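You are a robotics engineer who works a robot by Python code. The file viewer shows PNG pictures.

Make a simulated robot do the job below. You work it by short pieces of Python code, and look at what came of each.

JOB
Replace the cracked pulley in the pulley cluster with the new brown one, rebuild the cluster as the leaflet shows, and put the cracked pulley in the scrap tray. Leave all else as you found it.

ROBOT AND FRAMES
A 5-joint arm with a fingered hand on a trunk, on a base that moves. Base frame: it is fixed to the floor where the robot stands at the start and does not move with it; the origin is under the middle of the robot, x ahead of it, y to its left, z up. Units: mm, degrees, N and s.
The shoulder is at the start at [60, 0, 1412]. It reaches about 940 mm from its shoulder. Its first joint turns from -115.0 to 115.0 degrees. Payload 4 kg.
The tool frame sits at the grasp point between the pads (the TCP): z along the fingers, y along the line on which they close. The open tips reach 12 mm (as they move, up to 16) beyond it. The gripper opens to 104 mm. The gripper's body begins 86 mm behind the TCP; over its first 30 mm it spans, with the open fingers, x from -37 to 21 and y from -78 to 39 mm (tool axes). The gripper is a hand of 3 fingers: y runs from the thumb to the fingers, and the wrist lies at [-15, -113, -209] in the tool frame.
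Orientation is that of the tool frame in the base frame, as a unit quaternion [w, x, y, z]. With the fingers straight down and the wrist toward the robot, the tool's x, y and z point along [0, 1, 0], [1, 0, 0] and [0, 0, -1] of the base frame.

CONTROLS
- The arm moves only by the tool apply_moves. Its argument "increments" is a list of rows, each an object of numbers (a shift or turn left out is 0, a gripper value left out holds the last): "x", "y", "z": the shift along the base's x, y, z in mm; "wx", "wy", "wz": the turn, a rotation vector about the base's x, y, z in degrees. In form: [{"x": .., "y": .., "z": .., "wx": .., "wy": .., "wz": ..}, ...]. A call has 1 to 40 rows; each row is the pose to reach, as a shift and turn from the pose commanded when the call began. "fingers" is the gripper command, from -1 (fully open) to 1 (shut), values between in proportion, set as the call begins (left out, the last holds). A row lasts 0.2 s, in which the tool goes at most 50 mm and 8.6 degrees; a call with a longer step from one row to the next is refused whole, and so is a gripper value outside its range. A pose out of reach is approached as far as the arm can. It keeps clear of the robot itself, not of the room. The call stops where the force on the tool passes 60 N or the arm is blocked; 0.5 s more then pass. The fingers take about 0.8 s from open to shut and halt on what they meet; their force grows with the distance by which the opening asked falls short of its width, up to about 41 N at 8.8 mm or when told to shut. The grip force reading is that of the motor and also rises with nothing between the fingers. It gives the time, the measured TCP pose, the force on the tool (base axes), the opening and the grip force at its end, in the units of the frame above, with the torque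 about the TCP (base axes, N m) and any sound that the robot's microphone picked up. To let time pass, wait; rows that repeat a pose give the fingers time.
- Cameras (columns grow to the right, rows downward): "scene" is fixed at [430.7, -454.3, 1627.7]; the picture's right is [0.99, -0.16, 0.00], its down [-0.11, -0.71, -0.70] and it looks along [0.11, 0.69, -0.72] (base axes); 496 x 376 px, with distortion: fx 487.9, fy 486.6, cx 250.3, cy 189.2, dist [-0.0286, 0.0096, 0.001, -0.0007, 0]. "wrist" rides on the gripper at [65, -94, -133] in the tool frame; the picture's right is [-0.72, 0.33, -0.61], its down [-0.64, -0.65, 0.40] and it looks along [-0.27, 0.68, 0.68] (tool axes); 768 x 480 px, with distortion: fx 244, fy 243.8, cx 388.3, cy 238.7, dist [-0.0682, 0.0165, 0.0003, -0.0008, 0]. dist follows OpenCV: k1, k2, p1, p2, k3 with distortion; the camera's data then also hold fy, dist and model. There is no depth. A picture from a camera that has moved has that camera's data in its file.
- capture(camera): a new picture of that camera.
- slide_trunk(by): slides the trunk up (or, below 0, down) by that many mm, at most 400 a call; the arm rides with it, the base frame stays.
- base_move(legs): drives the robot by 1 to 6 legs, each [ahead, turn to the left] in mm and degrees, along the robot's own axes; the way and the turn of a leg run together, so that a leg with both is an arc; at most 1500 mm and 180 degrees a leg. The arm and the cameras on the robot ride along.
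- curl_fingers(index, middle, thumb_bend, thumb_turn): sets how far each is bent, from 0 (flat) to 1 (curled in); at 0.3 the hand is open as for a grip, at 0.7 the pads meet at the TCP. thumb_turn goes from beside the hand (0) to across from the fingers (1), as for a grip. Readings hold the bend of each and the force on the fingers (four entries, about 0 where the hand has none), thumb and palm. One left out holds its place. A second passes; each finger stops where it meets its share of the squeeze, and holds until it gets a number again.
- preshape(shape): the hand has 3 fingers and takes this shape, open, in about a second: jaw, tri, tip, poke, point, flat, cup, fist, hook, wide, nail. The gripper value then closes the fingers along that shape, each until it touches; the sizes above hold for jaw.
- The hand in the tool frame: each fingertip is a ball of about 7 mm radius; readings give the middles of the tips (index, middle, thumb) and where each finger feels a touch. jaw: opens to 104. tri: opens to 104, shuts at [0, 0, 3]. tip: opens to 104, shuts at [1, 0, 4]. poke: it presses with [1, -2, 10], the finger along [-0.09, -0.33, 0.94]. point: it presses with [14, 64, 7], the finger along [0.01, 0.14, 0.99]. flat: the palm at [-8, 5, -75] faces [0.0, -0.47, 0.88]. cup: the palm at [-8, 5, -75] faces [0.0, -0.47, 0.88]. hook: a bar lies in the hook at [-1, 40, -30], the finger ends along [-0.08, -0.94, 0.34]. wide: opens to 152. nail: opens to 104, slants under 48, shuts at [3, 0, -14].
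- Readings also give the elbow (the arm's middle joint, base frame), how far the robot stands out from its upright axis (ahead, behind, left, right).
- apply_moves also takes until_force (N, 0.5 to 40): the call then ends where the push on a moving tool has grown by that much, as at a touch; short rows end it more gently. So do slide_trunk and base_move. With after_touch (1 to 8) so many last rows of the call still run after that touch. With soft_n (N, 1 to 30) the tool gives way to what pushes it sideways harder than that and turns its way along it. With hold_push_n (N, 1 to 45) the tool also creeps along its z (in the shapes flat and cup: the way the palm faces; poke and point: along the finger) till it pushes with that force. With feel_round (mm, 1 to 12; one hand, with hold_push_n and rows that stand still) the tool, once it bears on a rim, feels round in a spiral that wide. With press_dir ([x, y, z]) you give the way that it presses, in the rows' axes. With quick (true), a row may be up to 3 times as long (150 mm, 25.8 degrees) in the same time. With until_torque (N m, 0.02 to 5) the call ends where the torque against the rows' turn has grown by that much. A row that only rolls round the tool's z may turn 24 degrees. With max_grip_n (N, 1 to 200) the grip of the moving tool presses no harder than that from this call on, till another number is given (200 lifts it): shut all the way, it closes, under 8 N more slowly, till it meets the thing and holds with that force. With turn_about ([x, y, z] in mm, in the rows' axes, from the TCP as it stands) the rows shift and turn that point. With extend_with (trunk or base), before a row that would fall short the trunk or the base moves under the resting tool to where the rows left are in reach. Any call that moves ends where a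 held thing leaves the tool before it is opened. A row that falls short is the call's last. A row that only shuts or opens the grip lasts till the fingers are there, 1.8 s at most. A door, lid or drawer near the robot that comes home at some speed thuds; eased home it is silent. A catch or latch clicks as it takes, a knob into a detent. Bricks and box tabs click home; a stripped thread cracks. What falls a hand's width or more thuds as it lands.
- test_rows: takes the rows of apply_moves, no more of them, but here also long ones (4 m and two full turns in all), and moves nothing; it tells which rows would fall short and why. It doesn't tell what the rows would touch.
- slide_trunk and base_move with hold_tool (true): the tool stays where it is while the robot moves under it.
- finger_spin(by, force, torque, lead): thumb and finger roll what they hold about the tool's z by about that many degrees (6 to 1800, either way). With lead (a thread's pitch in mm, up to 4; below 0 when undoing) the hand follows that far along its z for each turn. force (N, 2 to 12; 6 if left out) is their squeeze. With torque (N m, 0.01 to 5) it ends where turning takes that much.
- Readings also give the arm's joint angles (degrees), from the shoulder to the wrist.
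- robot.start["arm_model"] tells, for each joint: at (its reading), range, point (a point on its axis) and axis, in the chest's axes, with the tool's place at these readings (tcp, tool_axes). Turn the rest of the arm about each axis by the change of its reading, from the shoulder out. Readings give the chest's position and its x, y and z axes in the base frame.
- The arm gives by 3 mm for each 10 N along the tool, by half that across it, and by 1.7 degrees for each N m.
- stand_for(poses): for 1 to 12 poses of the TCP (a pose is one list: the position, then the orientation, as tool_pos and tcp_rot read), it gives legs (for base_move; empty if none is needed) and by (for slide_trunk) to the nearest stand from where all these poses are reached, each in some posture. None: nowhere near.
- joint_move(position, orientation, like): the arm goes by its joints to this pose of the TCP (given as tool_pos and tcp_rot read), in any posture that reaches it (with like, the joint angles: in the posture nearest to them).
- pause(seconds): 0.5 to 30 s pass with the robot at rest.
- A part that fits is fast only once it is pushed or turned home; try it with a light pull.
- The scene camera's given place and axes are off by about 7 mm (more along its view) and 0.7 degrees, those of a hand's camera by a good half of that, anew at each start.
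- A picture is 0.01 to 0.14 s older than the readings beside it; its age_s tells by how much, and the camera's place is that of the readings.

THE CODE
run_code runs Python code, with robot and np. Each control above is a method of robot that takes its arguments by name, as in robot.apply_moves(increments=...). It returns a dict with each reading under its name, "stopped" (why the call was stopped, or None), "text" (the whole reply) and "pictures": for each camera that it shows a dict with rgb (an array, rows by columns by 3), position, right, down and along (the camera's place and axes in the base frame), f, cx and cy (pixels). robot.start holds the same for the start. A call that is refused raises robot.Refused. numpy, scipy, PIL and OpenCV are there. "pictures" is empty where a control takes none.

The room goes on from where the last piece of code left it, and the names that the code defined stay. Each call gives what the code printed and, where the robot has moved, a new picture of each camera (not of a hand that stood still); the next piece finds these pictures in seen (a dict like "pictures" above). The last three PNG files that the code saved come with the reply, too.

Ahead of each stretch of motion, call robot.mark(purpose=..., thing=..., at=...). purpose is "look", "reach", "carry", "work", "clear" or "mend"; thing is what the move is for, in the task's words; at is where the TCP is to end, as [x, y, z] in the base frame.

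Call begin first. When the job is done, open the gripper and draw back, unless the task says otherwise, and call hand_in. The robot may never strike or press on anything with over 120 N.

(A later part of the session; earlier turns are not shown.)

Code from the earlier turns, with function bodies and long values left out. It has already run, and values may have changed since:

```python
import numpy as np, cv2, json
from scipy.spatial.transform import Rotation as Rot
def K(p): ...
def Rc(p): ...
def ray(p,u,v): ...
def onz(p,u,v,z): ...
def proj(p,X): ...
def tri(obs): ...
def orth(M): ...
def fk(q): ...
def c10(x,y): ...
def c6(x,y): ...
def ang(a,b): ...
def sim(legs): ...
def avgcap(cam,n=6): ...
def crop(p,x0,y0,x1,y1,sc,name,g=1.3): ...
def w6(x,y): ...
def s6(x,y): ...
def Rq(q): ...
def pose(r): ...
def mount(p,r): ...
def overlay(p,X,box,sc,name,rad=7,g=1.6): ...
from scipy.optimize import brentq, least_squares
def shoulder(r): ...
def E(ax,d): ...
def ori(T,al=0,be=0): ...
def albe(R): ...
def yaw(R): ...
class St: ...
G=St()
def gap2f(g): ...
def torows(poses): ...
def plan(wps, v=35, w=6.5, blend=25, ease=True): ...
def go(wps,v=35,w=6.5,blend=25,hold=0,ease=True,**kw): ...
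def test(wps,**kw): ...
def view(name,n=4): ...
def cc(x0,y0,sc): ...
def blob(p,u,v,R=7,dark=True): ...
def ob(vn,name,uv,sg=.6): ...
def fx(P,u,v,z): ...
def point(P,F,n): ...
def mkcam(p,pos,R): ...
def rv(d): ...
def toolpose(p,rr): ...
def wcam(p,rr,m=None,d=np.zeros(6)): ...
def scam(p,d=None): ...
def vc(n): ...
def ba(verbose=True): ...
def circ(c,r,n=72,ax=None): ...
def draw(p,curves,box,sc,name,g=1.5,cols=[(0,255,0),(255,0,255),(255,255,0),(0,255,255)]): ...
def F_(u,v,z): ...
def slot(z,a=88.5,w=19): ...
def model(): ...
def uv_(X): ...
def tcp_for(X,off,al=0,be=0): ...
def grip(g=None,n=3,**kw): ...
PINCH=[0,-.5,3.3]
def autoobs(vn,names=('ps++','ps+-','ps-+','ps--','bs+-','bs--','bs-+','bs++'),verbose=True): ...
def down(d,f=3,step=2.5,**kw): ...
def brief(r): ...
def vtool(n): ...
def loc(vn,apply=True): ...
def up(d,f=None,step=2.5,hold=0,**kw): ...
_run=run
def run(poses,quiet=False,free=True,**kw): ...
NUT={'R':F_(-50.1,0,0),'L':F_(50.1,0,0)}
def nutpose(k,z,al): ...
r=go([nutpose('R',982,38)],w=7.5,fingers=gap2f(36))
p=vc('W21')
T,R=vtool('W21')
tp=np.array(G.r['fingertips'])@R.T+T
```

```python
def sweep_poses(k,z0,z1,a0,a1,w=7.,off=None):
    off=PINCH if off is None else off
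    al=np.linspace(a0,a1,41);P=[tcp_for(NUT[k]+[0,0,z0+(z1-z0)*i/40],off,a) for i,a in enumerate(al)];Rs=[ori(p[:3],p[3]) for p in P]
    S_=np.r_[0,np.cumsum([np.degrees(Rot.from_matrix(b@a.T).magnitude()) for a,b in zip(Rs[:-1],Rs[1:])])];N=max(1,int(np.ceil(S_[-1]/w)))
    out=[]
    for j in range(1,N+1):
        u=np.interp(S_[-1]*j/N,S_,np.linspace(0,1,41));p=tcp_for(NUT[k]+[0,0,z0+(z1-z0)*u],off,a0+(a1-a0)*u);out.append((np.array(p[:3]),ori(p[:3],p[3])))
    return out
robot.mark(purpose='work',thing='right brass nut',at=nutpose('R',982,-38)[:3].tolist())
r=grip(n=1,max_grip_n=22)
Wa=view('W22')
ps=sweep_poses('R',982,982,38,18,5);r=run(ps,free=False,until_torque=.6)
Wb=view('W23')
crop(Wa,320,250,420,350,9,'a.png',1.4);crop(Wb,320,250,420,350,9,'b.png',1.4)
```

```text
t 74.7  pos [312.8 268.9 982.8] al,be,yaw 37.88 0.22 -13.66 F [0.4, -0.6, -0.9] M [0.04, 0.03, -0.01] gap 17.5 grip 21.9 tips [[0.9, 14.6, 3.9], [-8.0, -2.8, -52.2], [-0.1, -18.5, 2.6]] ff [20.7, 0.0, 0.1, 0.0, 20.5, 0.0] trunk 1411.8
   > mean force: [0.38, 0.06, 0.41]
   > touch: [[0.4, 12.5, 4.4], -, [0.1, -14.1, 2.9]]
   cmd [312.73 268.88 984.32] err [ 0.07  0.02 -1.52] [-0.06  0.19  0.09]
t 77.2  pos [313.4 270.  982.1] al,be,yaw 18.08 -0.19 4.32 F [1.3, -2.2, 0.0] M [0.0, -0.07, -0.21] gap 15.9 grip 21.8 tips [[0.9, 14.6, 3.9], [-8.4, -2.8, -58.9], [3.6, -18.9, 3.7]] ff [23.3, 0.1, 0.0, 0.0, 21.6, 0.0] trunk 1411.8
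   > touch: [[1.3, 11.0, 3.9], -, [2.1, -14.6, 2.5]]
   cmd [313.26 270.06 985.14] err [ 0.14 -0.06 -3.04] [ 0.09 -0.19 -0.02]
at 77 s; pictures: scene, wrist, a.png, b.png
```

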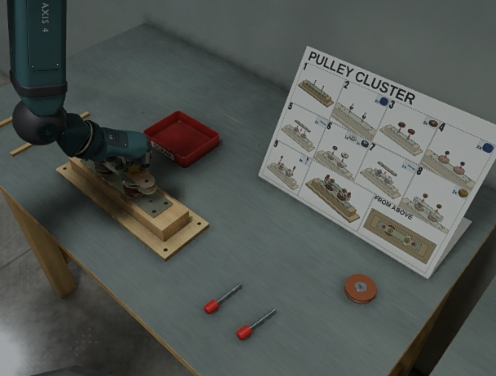

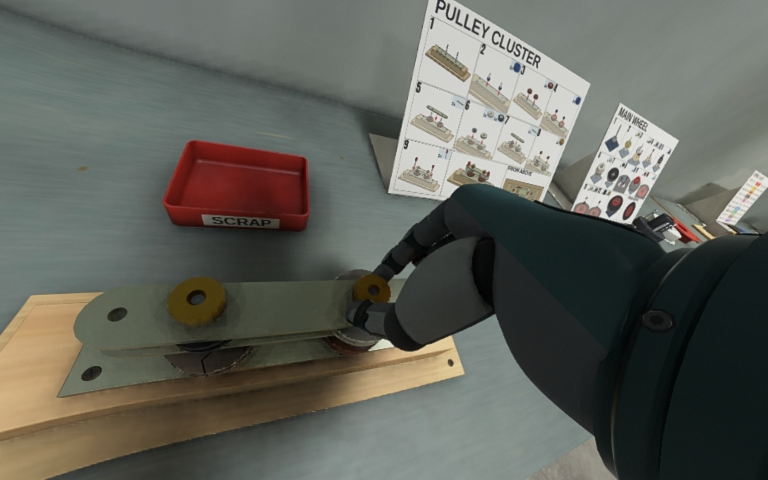

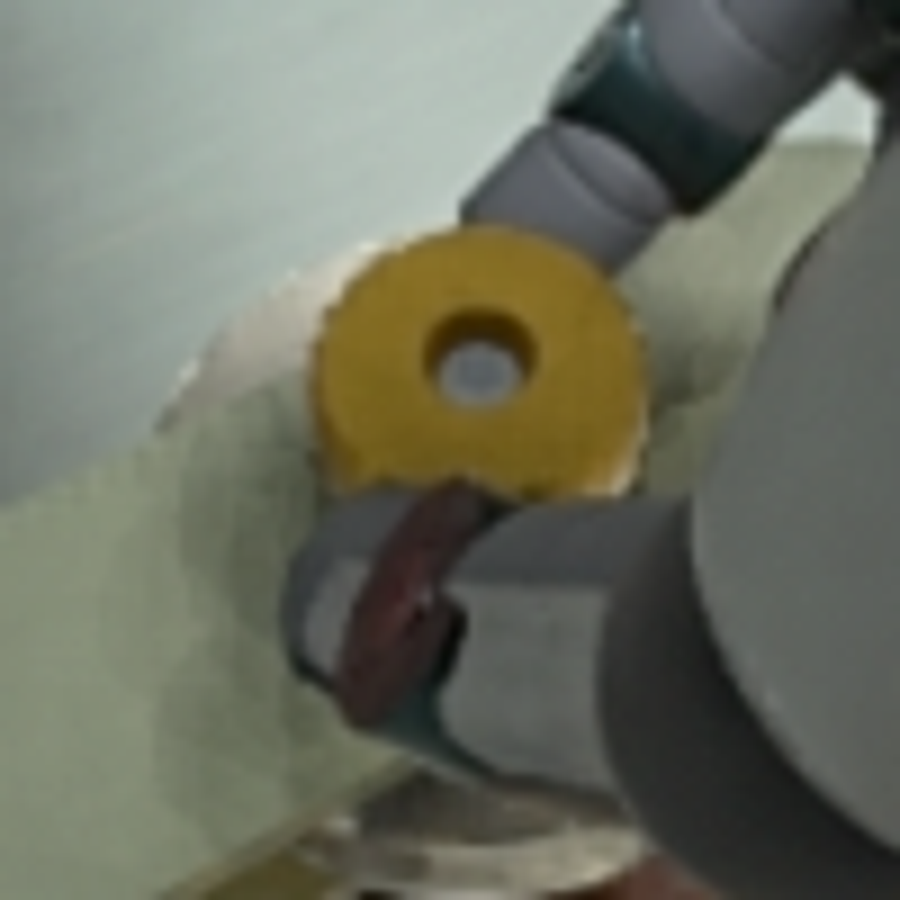

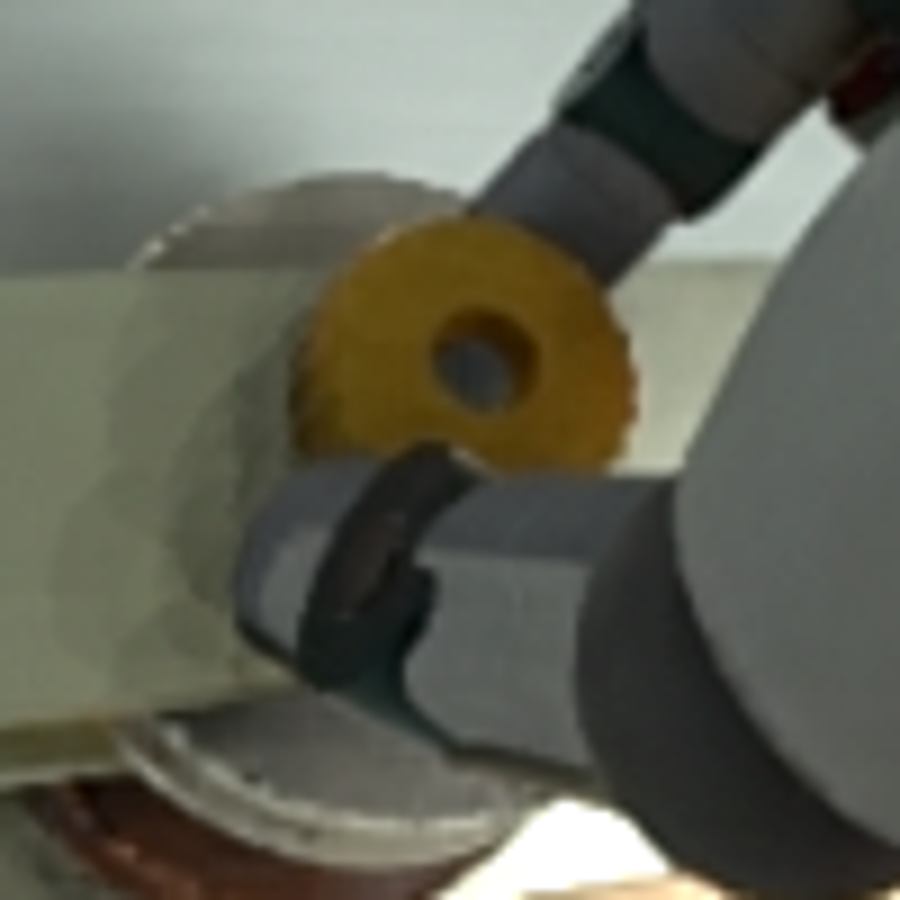

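```python
ps=sweep_poses('R',982,982.3,18,-2,5);r=run(ps,free=False,until_torque=.5,max_grip_n=35,fingers=1.)
Wb=view('W24');crop(Wb,320,250,420,350,9,'a.png',1.4)
```

```text
t 79.0  pos [312.1 276.3 982.7] al,be,yaw -1.68 -0.28 32.01 F [-0.9, 3.9, -1.9] M [0.18, -0.06, 0.01] gap 14.8 grip 34.6 tips [[1.5, 12.9, 2.8], [-8.4, -2.8, -58.9], [-10.6, -16.8, 1.0]] ff [36.0, 0.0, 0.0, 0.1, 33.6, 0.0] trunk 1411.0
   > touch: [[0.9, 10.9, 2.5], -, [-8.3, -13.9, 1.1]]
   cmd [313.05 271.41 985.6 ] err [-0.95  4.89 -2.9 ] [ 0.42 -0.07  0.05]
at 79 s; pictures: scene, wrist, a.png
```

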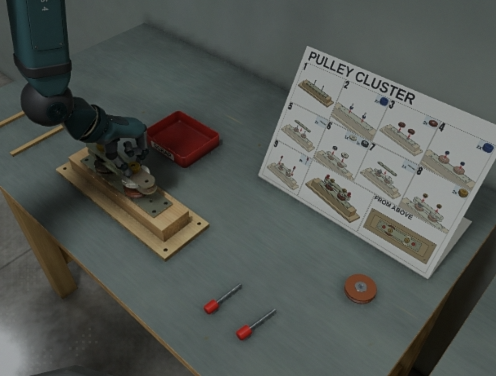

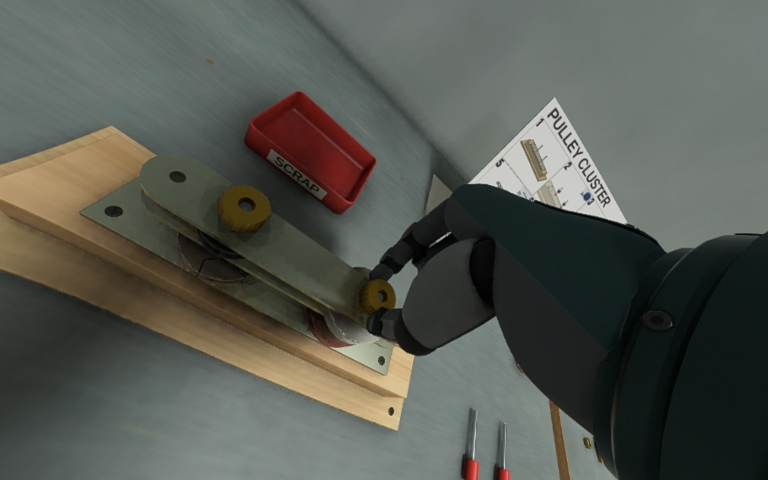

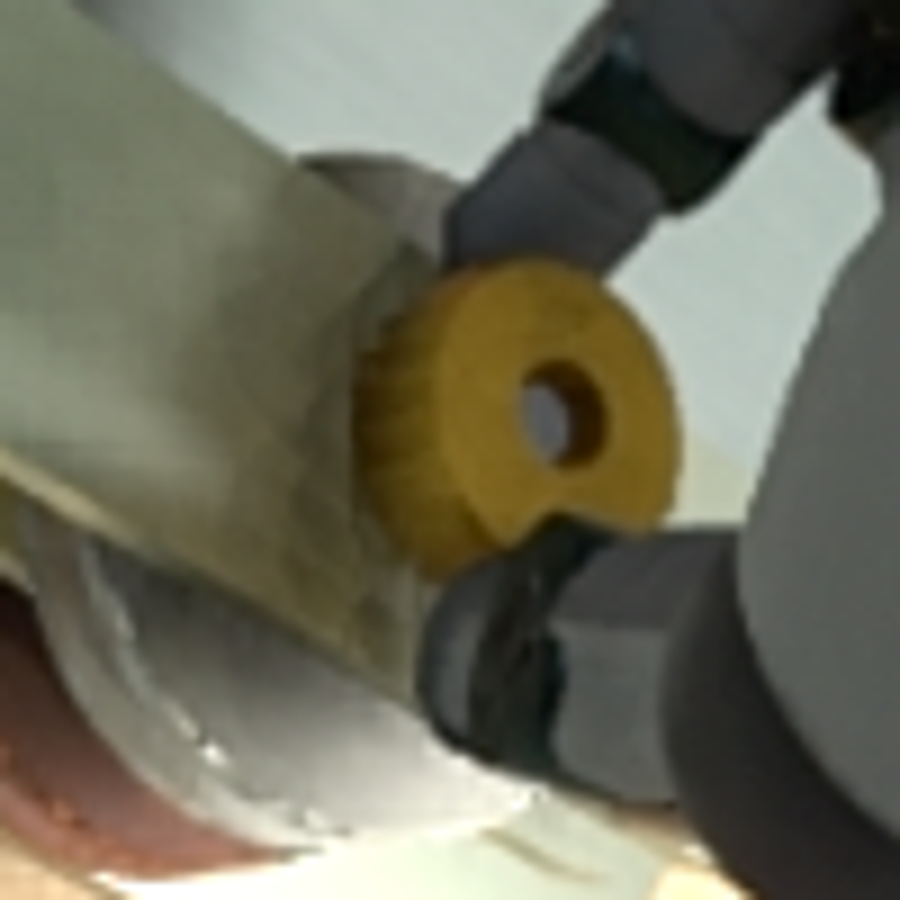

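```python
def crankpose(k,phi,rad,z,off):
    a=np.radians(phi);p=tcp_for(NUT[k]+[rad*np.cos(a),rad*np.sin(a),z],off,0);return np.array(p[:3]),ori(p[:3])
IDX=np.array([0.3,37.5,3.8])
G.T=G.T+[0,0,-1.5]
p0=crankpose('R',29,22,981.5,IDX)
ps=[(G.T.copy(),G.R.copy())]*2+[(G.T+(p0[0]-G.T)*u,ori(G.T+(p0[0]-G.T)*u)) for u in(.3,.65,1)]
r=run(ps,fingers=gap2f(60),max_grip_n=10)
W25=view('W25');autoobs('W25');loc('W25',False)
draw(vc('W25'),[circ(F_(-50.1,0,986.4),12.5),circ(F_(-50.1,0,986.4),4)],(320,220,440,340),9,'a.png',1.6)
```

```text
t 82.4  pos [298.5 263.8 984.9] al,be,yaw 0.02 -0.26 29.07 F [0.0, 0.8, 0.4] M [0.0, -0.01, -0.01] gap 61.4 grip 0.0 tips [[-0.2, 37.3, 4.0], [-8.2, -2.9, -47.1], [0.1, -37.4, 3.3]] ff [0.1, 0.0, 0.0, 0.0, 0.0, 0.0] trunk 1410.5
   cmd [299.11 263.4  985.22] err [-0.61  0.4  -0.32] [ 0.11 -0.17  0.1 ]
W25 [('ps+-', np.float64(-1.0), np.float64(1.3)), ('bs--', np.float64(-0.7), np.float64(0.8))]
loc W25 2 [299.37 263.51 986.33] vs cmd [0.26 0.11 1.11] [-0.01 -0.02  0.03]
at 82 s; pictures: scene, wrist, a.png
```

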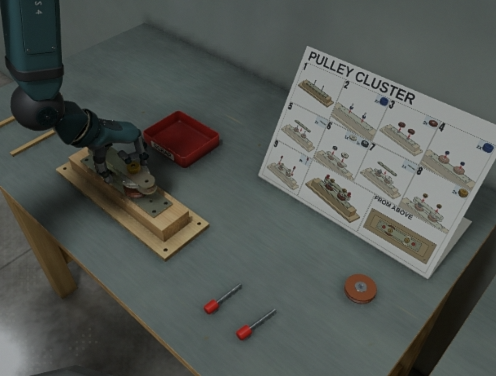

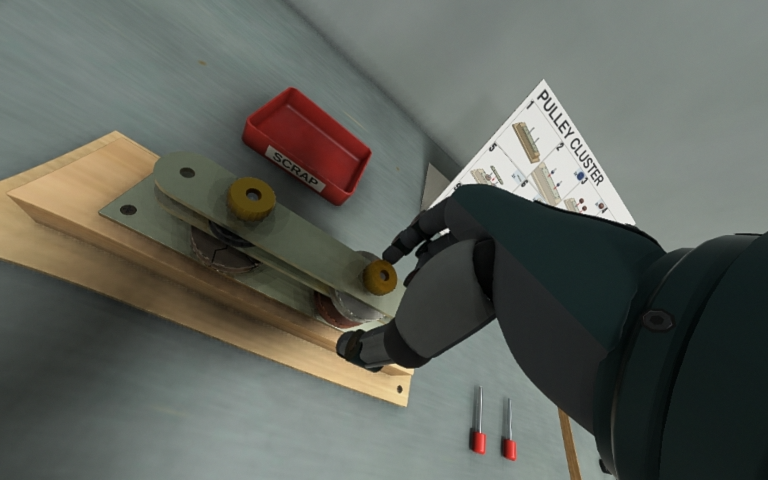

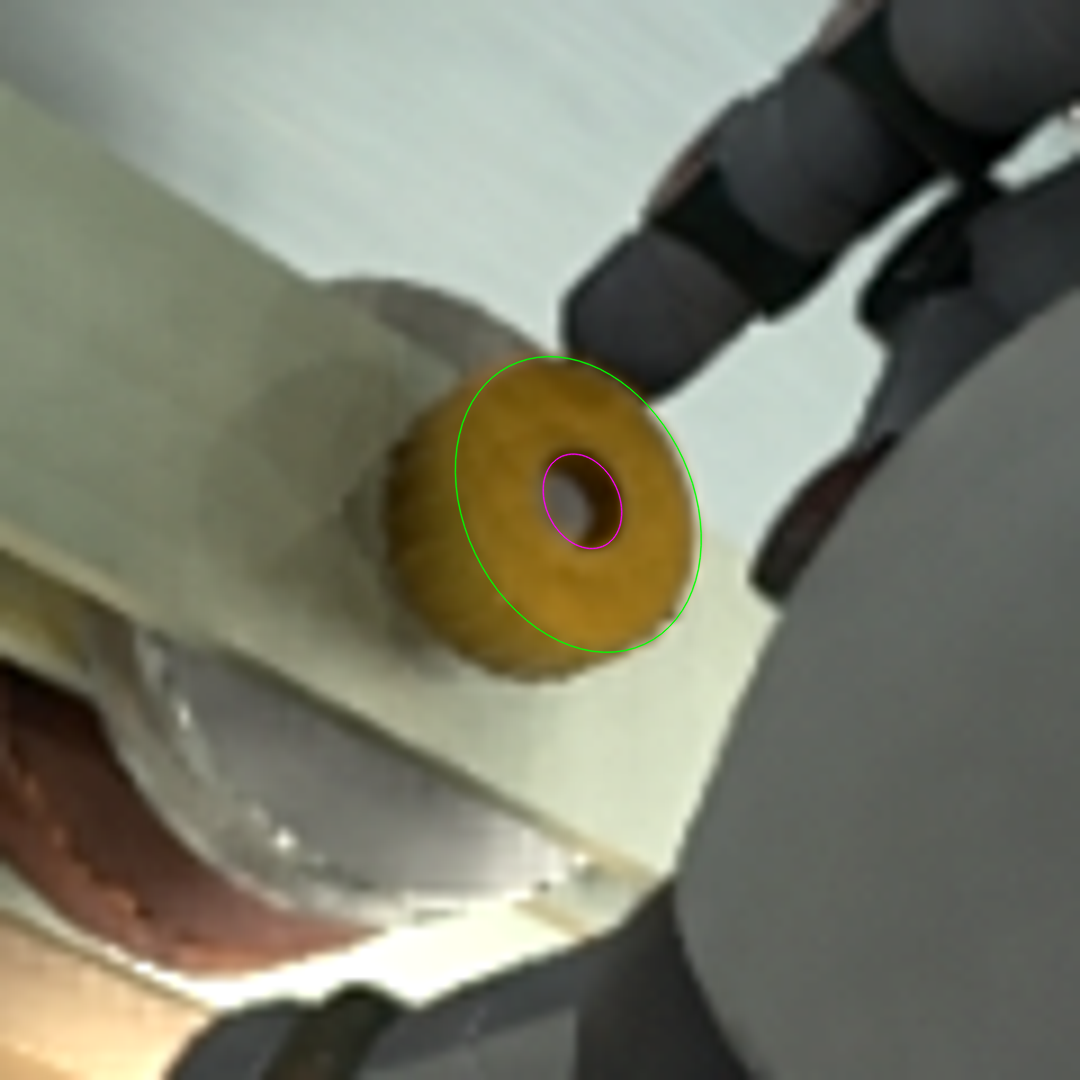

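```python
IDX=np.array([-.2,37.3,4.])
def crank(k,ph0,ph1,rad,z0,z1,step=24,rad0=None,**kw):
    N=int(np.ceil(abs(ph1-ph0)/step));ps=[]
    for j in range(1,N+1):
        ph=ph0+(ph1-ph0)*j/N;rr=rad(ph) if callable(rad) else rad
        ps.append(crankpose(k,ph,rr,z0+(z1-z0)*j/N,IDX))
    return run(ps,free=False,**kw)
r=crank('R',29,209,18.8,981,981.5)
W26=view('W26')
draw(vc('W26'),[circ(F_(-50.1,0,986.4),12.5),circ(F_(-50.1,0,986.4),4)],(340,190,460,310),9,'a.png',1.6)
```

```text
t 84.5  pos [262.3 244.3 986.9] al,be,yaw 0.12 -0.20 29.17 F [-1.4, 0.1, 0.9] M [0.01, 0.01, 0.04] gap 59.1 grip 0.0 tips [[0.2, 35.4, 4.2], [-8.2, -2.9, -47.1], [0.1, -37.4, 3.3]] ff [1.8, 0.0, 0.0, 0.1, 0.0, 0.0] trunk 1410.5
   > touch: [[-1.4, 44.5, -0.3], -, -]
   cmd [263.53 244.01 985.5 ] err [-1.23  0.29  1.4 ] [ 0.2  -0.12  0.16]
at 84 s; pictures: scene, wrist, a.png
```

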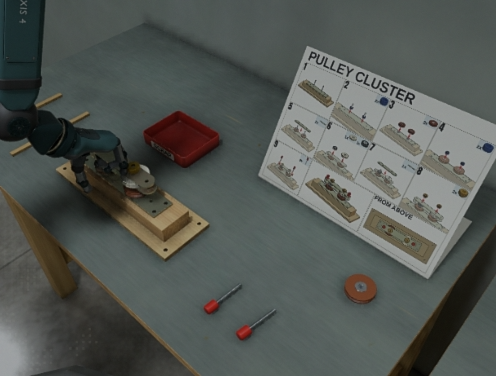

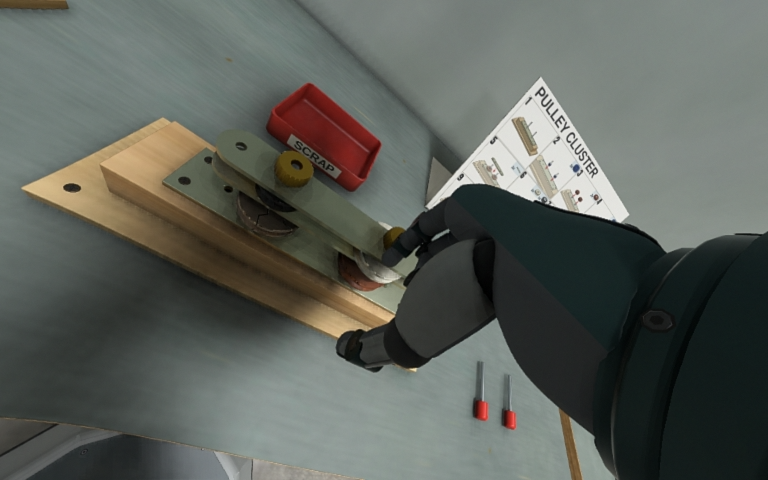

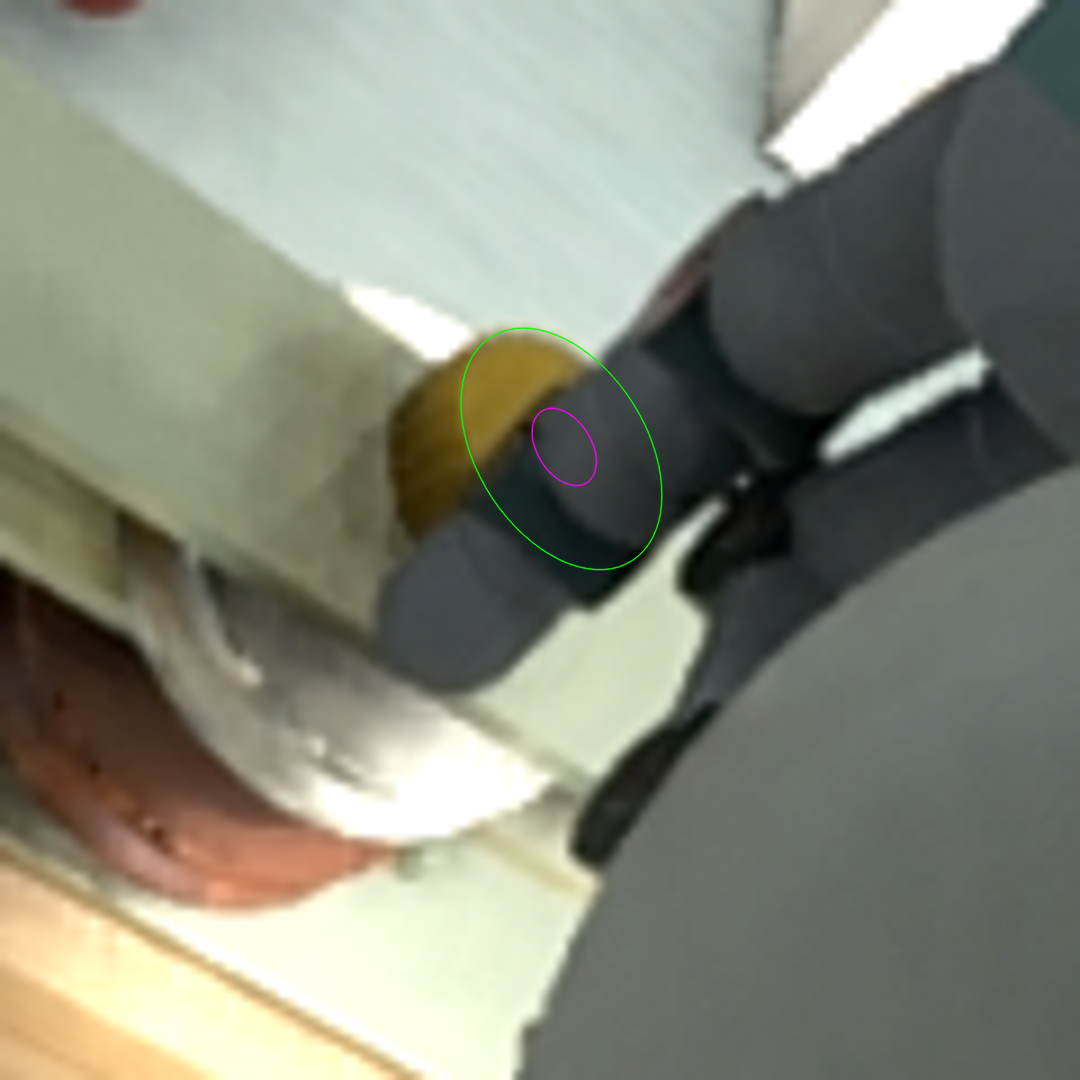

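```python
r=crank('R',209,29+720,16,981.5,983,step=27)
W27=view('W27');autoobs('W27');loc('W27',False)
draw(vc('W27'),[circ(F_(-50.1,0,986.4),12.5),circ(F_(-50.1,0,986.4),4),circ(F_(-50.1,0,990.4),12.5)],(320,220,440,340),9,'a.png',1.6)
```

```text
t 89.0  pos [296.2 261.9 988. ] al,be,yaw 0.10 0.06 28.82 F [1.5, 0.5, 0.2] M [0.05, -0.01, -0.01] gap 63.0 grip 0.1 tips [[-0.7, 39.8, 3.5], [-8.2, -2.9, -47.1], [0.6, -38.6, 3.1]] ff [1.3, 0.0, 0.0, 0.0, 0.1, 0.0] trunk 1410.5
   > touch: [[-0.4, 32.6, 3.4], -, -]
   cmd [293.97 260.88 987.  ] err [2.23 1.02 1.  ] [ 0.06  0.1  -0.19]
W27 [('ps+-', np.float64(0.5), np.float64(-0.6)), ('bs--', np.float64(-0.2), np.float64(-0.5))]
loc W27 2 [295.06 261.34 988.3 ] vs cmd [1.1  0.46 1.3 ] [-0.01  0.01 -0.1 ]
at 89 s; pictures: scene, wrist, a.png
```

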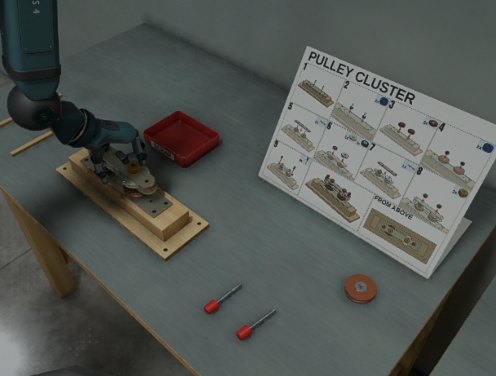

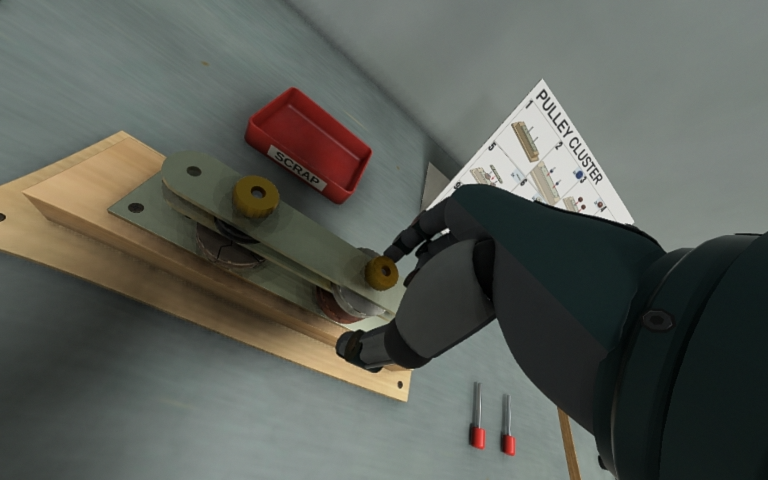

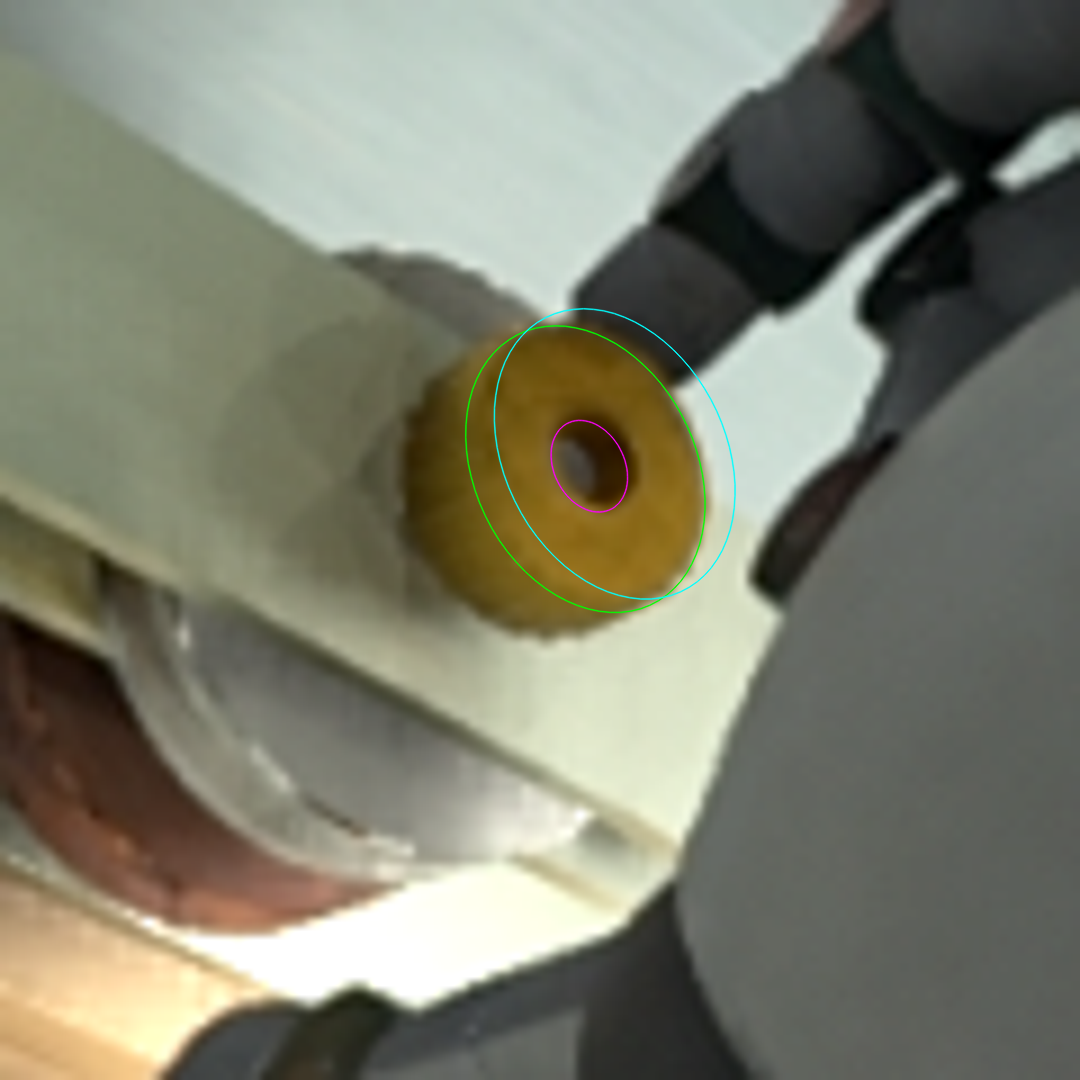

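```python
def ell(ph0,ry,rx): return lambda ph: 1/np.hypot(np.cos(np.radians(ph-ph0))/ry,np.sin(np.radians(ph-ph0))/rx)
G.T=G.T+[0.3,0.1,1.0]
r=crank('R',29,29+720,ell(29,11.5,16.5),982.5,984,step=27)
W28=view('W28');autoobs('W28');loc('W28',False)
draw(vc('W28'),[circ(F_(-50.1,0,986.4),12.5),circ(F_(-50.1,0,986.4),4),circ(F_(-50.1,0,990.4),12.5),circ(F_(-50.1,0,990.4),4)],(320,220,440,340),9,'a.png',1.6)
```

```text
t 94.8  pos [292.2 257.9 987.7] al,be,yaw 0.18 -0.30 28.66 F [5.3, 0.1, 0.5] M [-0.01, 0.01, -0.09] gap 64.4 grip 0.1 tips [[-0.4, 41.6, 4.1], [-8.2, -2.9, -47.1], [0.6, -38.6, 3.1]] ff [5.2, 0.1, 0.0, 0.1, 0.1, 0.1] trunk 1413.1
   > touch: [[0.3, 36.2, 4.5], -, -]
   cmd [290.03 258.7  988.  ] err [ 2.17 -0.8  -0.3 ] [ 0.3  -0.17 -0.35]
W28 [('ps+-', np.float64(-2.0), np.float64(0.6)), ('bs--', np.float64(-0.8), np.float64(0.6))]
loc W28 2 [292.99 258.32 988.32] vs cmd [ 2.96 -0.38  0.32] [ 0.16 -0.16 -0.33]
at 95 s; pictures: scene, wrist, a.png
```

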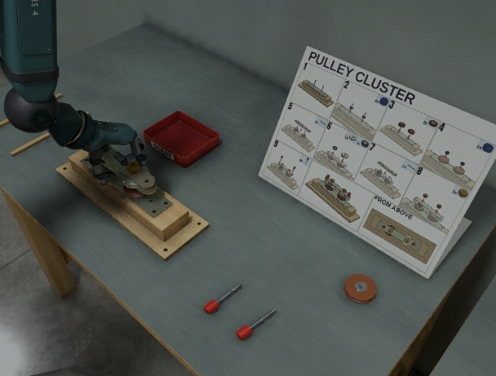

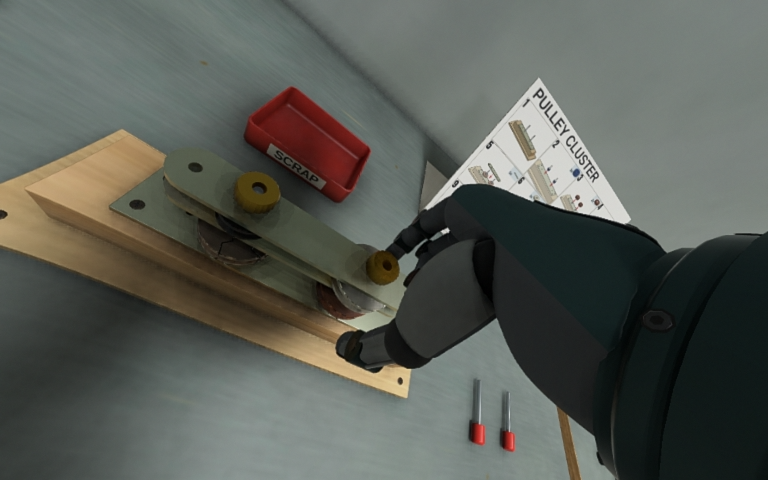

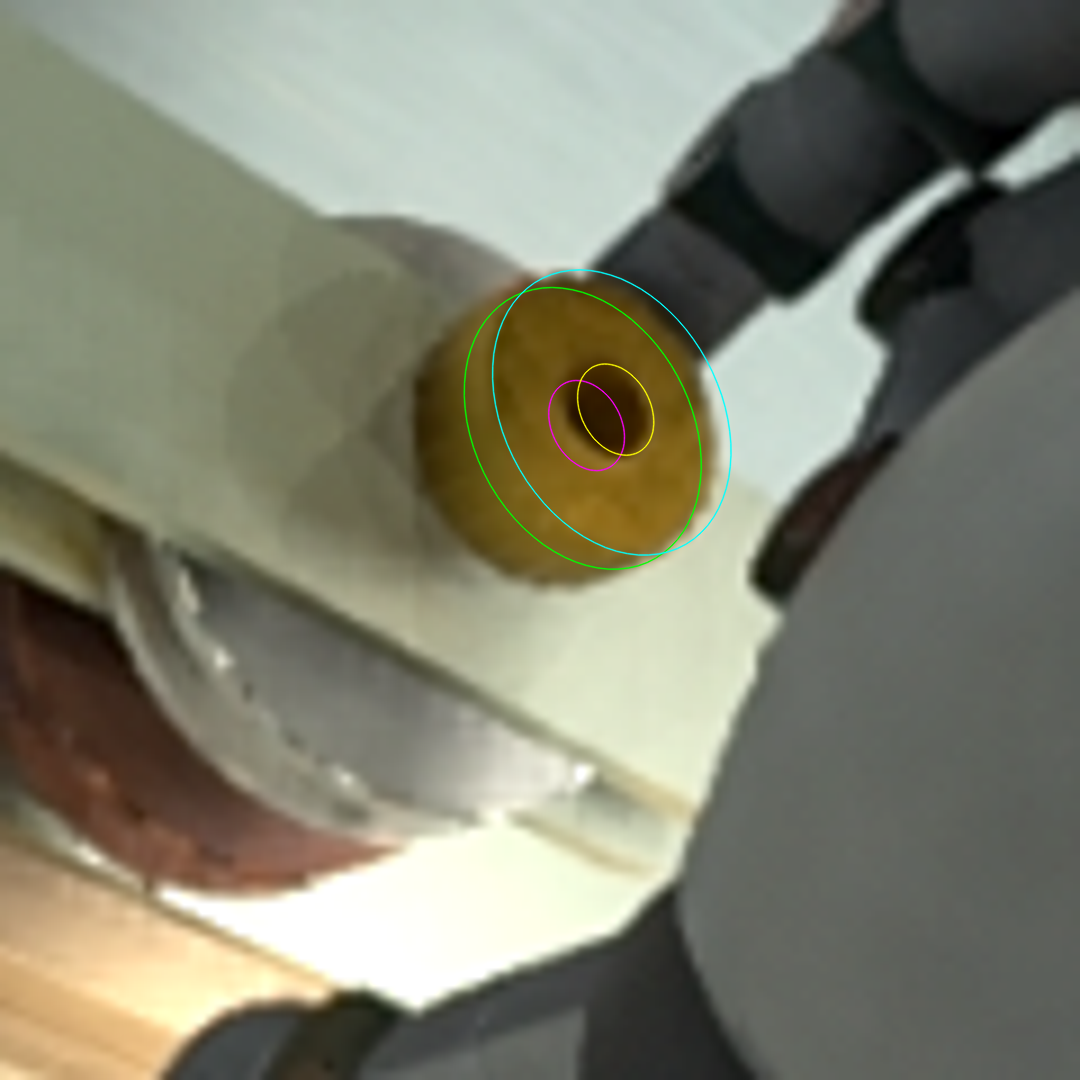

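```python
def nutz(vn,k,z0,show='a.png'):
    autoobs(vn,verbose=False);loc(vn,False);p=vc(vn)
    # fit the yellow silhouette
    u,v=proj(p,NUT[k]+[0,0,z0-4])[0];x0,y0=int(u)-32,int(v)-32
    im=cv2.resize(p['rgb'][y0:y0+64,x0:x0+64].astype(np.float32),None,fx=6,fy=6,interpolation=cv2.INTER_CUBIC)
    m=((im[...,0]-im[...,2])/(im[...,0]+im[...,2]+10)>.33)&(im[...,1]>.55*im[...,0])
    m=cv2.morphologyEx(m.astype(np.uint8),cv2.MORPH_OPEN,np.ones((9,9),np.uint8))
    n,lab=cv2.connectedComponents(m);big=1+np.argmax([(lab==i).sum() for i in range(1,n)]);pts=np.argwhere(lab==big)[:,::-1]
    mm=np.zeros_like(m);cv2.fillConvexPoly(mm,cv2.convexHull(pts.astype(np.int32)),1);c=np.argwhere(mm)[:,::-1].mean(0)
    def cen(z):
        q=(proj(p,np.r_[circ(NUT[k]+[0,0,z],12.5),circ(NUT[k]+[0,0,z-10],12.5)])+.5-[x0,y0])*6-.5;M=cv2.moments(cv2.convexHull(q.astype(np.float32)));return np.array([M['m10'],M['m01']])/M['m00']
    sol=least_squares(lambda z:cen(z[0])-c,[z0],diff_step=1e-4);z=sol.x[0];print('nut top',round(z,2),'res px',sol.fun/6)
    if show: draw(p,[circ(NUT[k]+[0,0,z],12.5),circ(NUT[k]+[0,0,z],4),circ(NUT[k]+[0,0,z-10],12.5)],(x0-20,y0-20,x0+84,y0+84),8,show,1.6)
    return z
for v_ in('W14','W25','W27','W28'): nutz(v_,'R',987,None)
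r=crank('R',29,29+720,ell(29,11,16),984.3,986.3,step=27)
view('W29');z=nutz('W29','R',991)
```

```text
loc W14 4 [ 312.01  270.06 1005.31] vs cmd [21.98 11.36 17.31] [ 0.02  0.08 -0.1 ]
nut top 986.16 res px [0.02 0.04]
loc W25 2 [299.37 263.17 986.87] vs cmd [ 9.34  4.47 -1.13] [ 0.06 -0.05 -0.  ]
nut top 986.64 res px [0.09 0.17]
loc W27 2 [295.03 261.12 988.51] vs cmd [5.   2.42 0.51] [ 0.03  0.01 -0.09]
nut top 987.19 res px [0.18 0.35]
loc W28 2 [292.99 258.32 988.32] vs cmd [ 2.96 -0.38  0.32] [ 0.16 -0.16 -0.33]
nut top 988.94 res px [0.37 0.68]
t 100.7  pos [291.8 258.3 990.9] al,be,yaw 0.18 -0.30 28.66 F [5.2, 0.5, 0.6] M [0.01, -0.06, -0.11] gap 66.3 grip 0.0 tips [[-1.6, 40.8, 4.1], [-8.2, -2.9, -47.1], [0.6, -38.6, 3.1]] ff [4.7, 0.0, 0.0, 0.0, 0.0, 0.0] trunk 1413.1
   > touch: [[0.6, 35.5, 3.8], -, -]
   cmd [289.6  258.45 990.3 ] err [ 2.2  -0.15  0.6 ] [ 0.3  -0.17 -0.36]
loc W29 2 [292.59 258.01 990.52] vs cmd [ 3.   -0.45  0.22] [ 0.15 -0.07 -0.27]
nut top 990.57 res px [0.23 0.42]
at 101 s; pictures: scene, wrist, a.png
```

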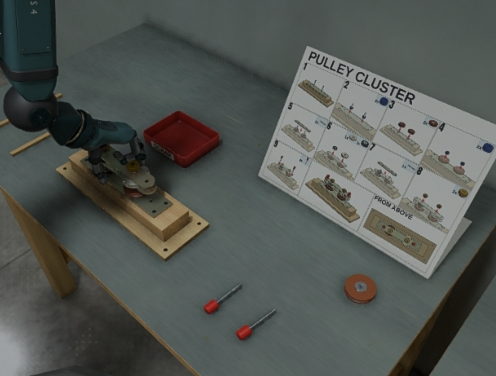

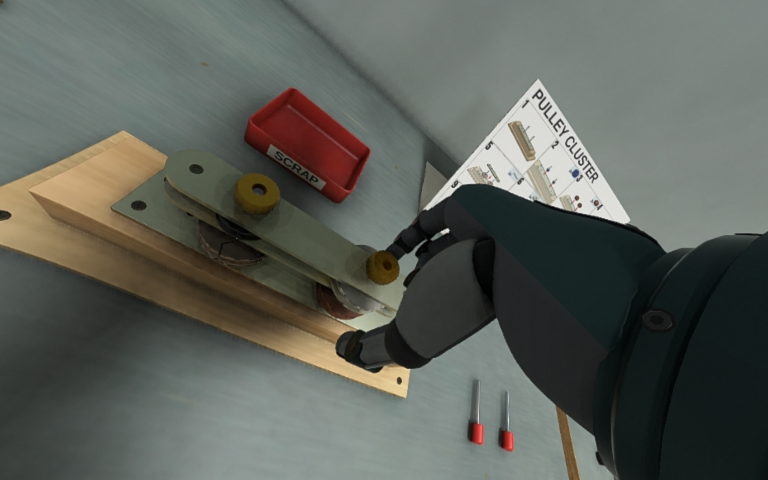

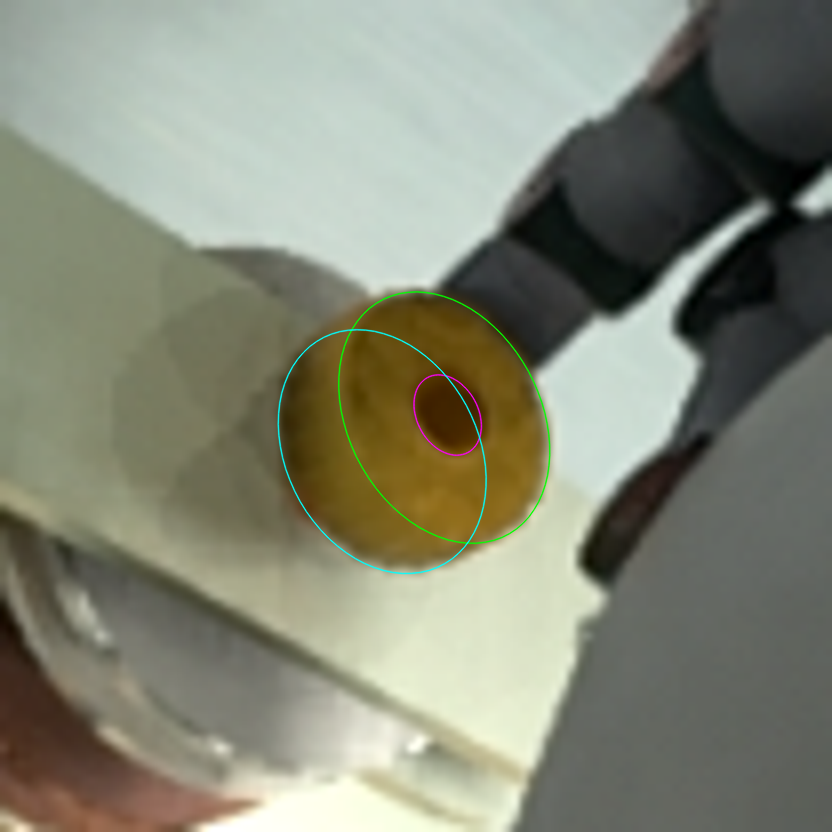

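```python
r=crank('R',29,29+1080,ell(29,9.5,15),986,989,step=27)
view('W30');z=nutz('W30','R',993)
```

```text
t 109.2  pos [291.3 260.8 993.1] al,be,yaw 0.08 -0.35 28.82 F [5.7, 2.1, 1.1] M [0.0, -0.07, -0.03] gap 64.1 grip 0.1 tips [[0.9, 41.0, 4.4], [-8.2, -2.9, -47.1], [0.6, -38.6, 3.1]] ff [5.7, 0.0, 0.0, 0.0, 0.0, 0.2] trunk 1413.1
   > touch: [[0.1, 36.1, 4.1], -, -]
   cmd [288.29 257.72 993.  ] err [3.01 3.08 0.1 ] [ 0.24 -0.27 -0.21]
loc W30 2 [291.03 258.87 993.7 ] vs cmd [2.75 1.15 0.7 ] [ 0.11 -0.18 -0.08]
nut top 990.92 res px [0.15 0.28]
at 109 s; pictures: scene, wrist, a.png
```

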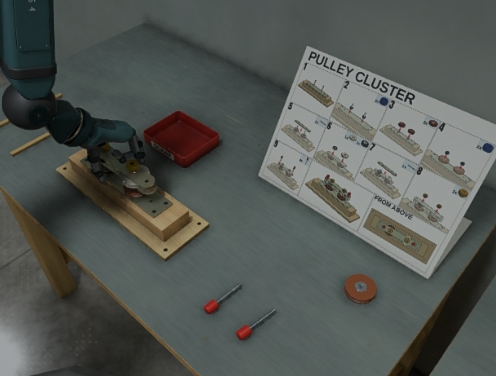

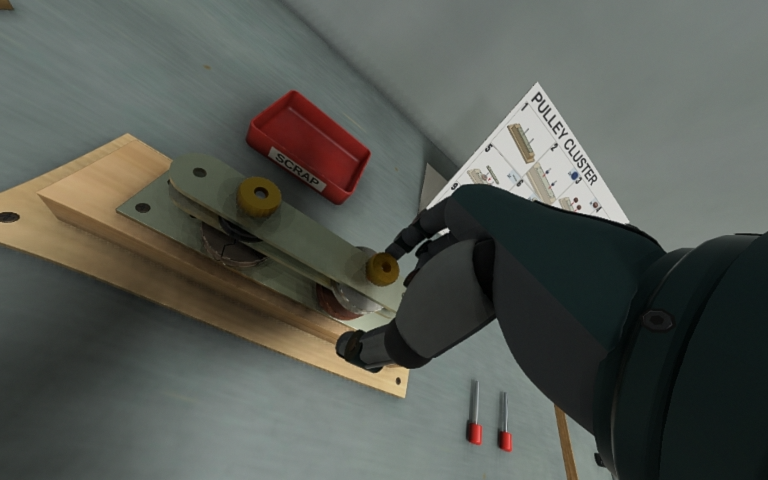

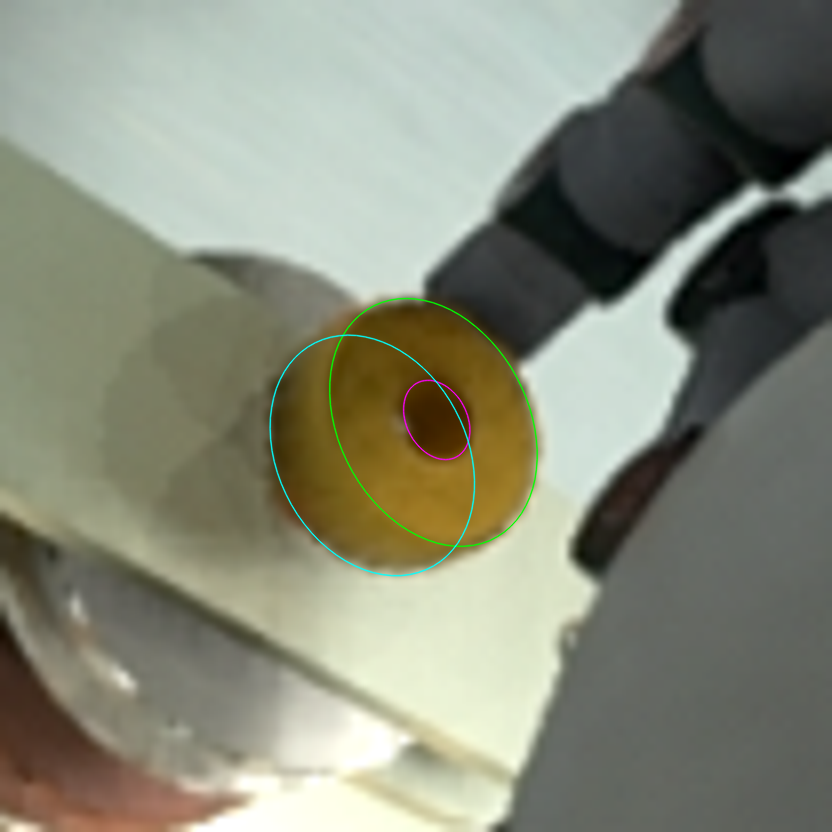

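```python
PINCH=[0,-.6,3.4]
gp=nutpose('R',985.5,0)
robot.mark(purpose='reach',thing='right brass nut',at=gp[:3].tolist())
r=go([gp],v=10)
r=grip(n=1,max_grip_n=10)
W31=view('W31');z=nutz('W31','R',991,'b.png')
robot.mark(purpose='carry',thing='right brass nut',at=(gp[:3]+[0,0,22]).tolist())
r=up(22,5,3)
W32=view('W32');autoobs('W32');loc('W32',False)
draw(vc('W32'),[circ(F_(-50.1,0,983.3),4)],(300,240,420,360),9,'a.png',1.6)
```

```text
t 110.7  pos [313.2 271.7 988.5] al,be,yaw 0.16 -0.04 28.92 F [-0.1, 0.6, 0.6] M [0.0, 0.01, -0.01] gap 62.6 grip 0.1 tips [[-0.4, 37.6, 4.9], [-8.2, -2.9, -47.1], [0.2, -37.8, 3.1]] ff [0.1, 0.0, 0.0, 0.0, 0.0, 0.0] trunk 1412.0
   cmd [313.21 271.41 988.82] err [-0.01  0.29 -0.32] [ 0.13  0.03 -0.08]
t 113.0  pos [313.5 271.8 988.2] al,be,yaw 0.06 -0.10 28.92 F [2.2, 0.3, 0.4] M [0.03, -0.04, -0.01] gap 16.5 grip 10.6 tips [[1.2, 15.1, 4.4], [-8.2, -2.6, -52.0], [-0.4, -19.7, 2.5]] ff [11.7, 0.0, 0.0, 0.1, 9.2, 0.0] trunk 1412.0
   > mean force: [0.67, 0.23, -0.02]
   > touch: [[-0.5, 10.8, 4.5], -, [1.1, -14.2, 3.1]]
   cmd [313.21 271.41 988.82] err [ 0.29  0.39 -0.62] [ 0.07 -0.07 -0.08]
loc W31 3 [313.97 271.23 989.24] vs cmd [ 0.76 -0.18  0.42] [ 0.04 -0.13 -0.03]
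nut top 991.88 res px [0.82 1.87]
t 115.0  pos [ 312.6  271.5 1010.8] al,be,yaw 0.16 -0.04 28.92 F [-0.8, -0.6, -1.0] M [-0.01, -0.03, 0.04] gap 16.4 grip 9.8 tips [[1.2, 13.4, 5.2], [-8.4, -1.9, -58.5], [-0.1, -21.1, 3.1]] ff [10.3, 0.1, 0.0, 0.0, 10.4, 0.1] trunk 1412.0
   > touch: [[-0.5, 9.6, 5.2], -, [1.7, -15.3, 3.4]]
   cmd [ 313.21  271.41 1010.82] err [-0.61  0.09 -0.02] [ 0.13  0.03 -0.08]
W32 [('ps+-', np.float64(-0.2), np.float64(0.2)), ('ps--', np.float64(-0.6), np.float64(-0.2)), ('bs--', np.float64(-0.5), np.float64(-0.1))]
loc W32 3 [ 312.87  270.89 1011.1 ] vs cmd [-0.33 -0.52  0.28] [0.01 0.   0.  ]
at 115 s; pictures: scene, wrist, b.png, a.png
```

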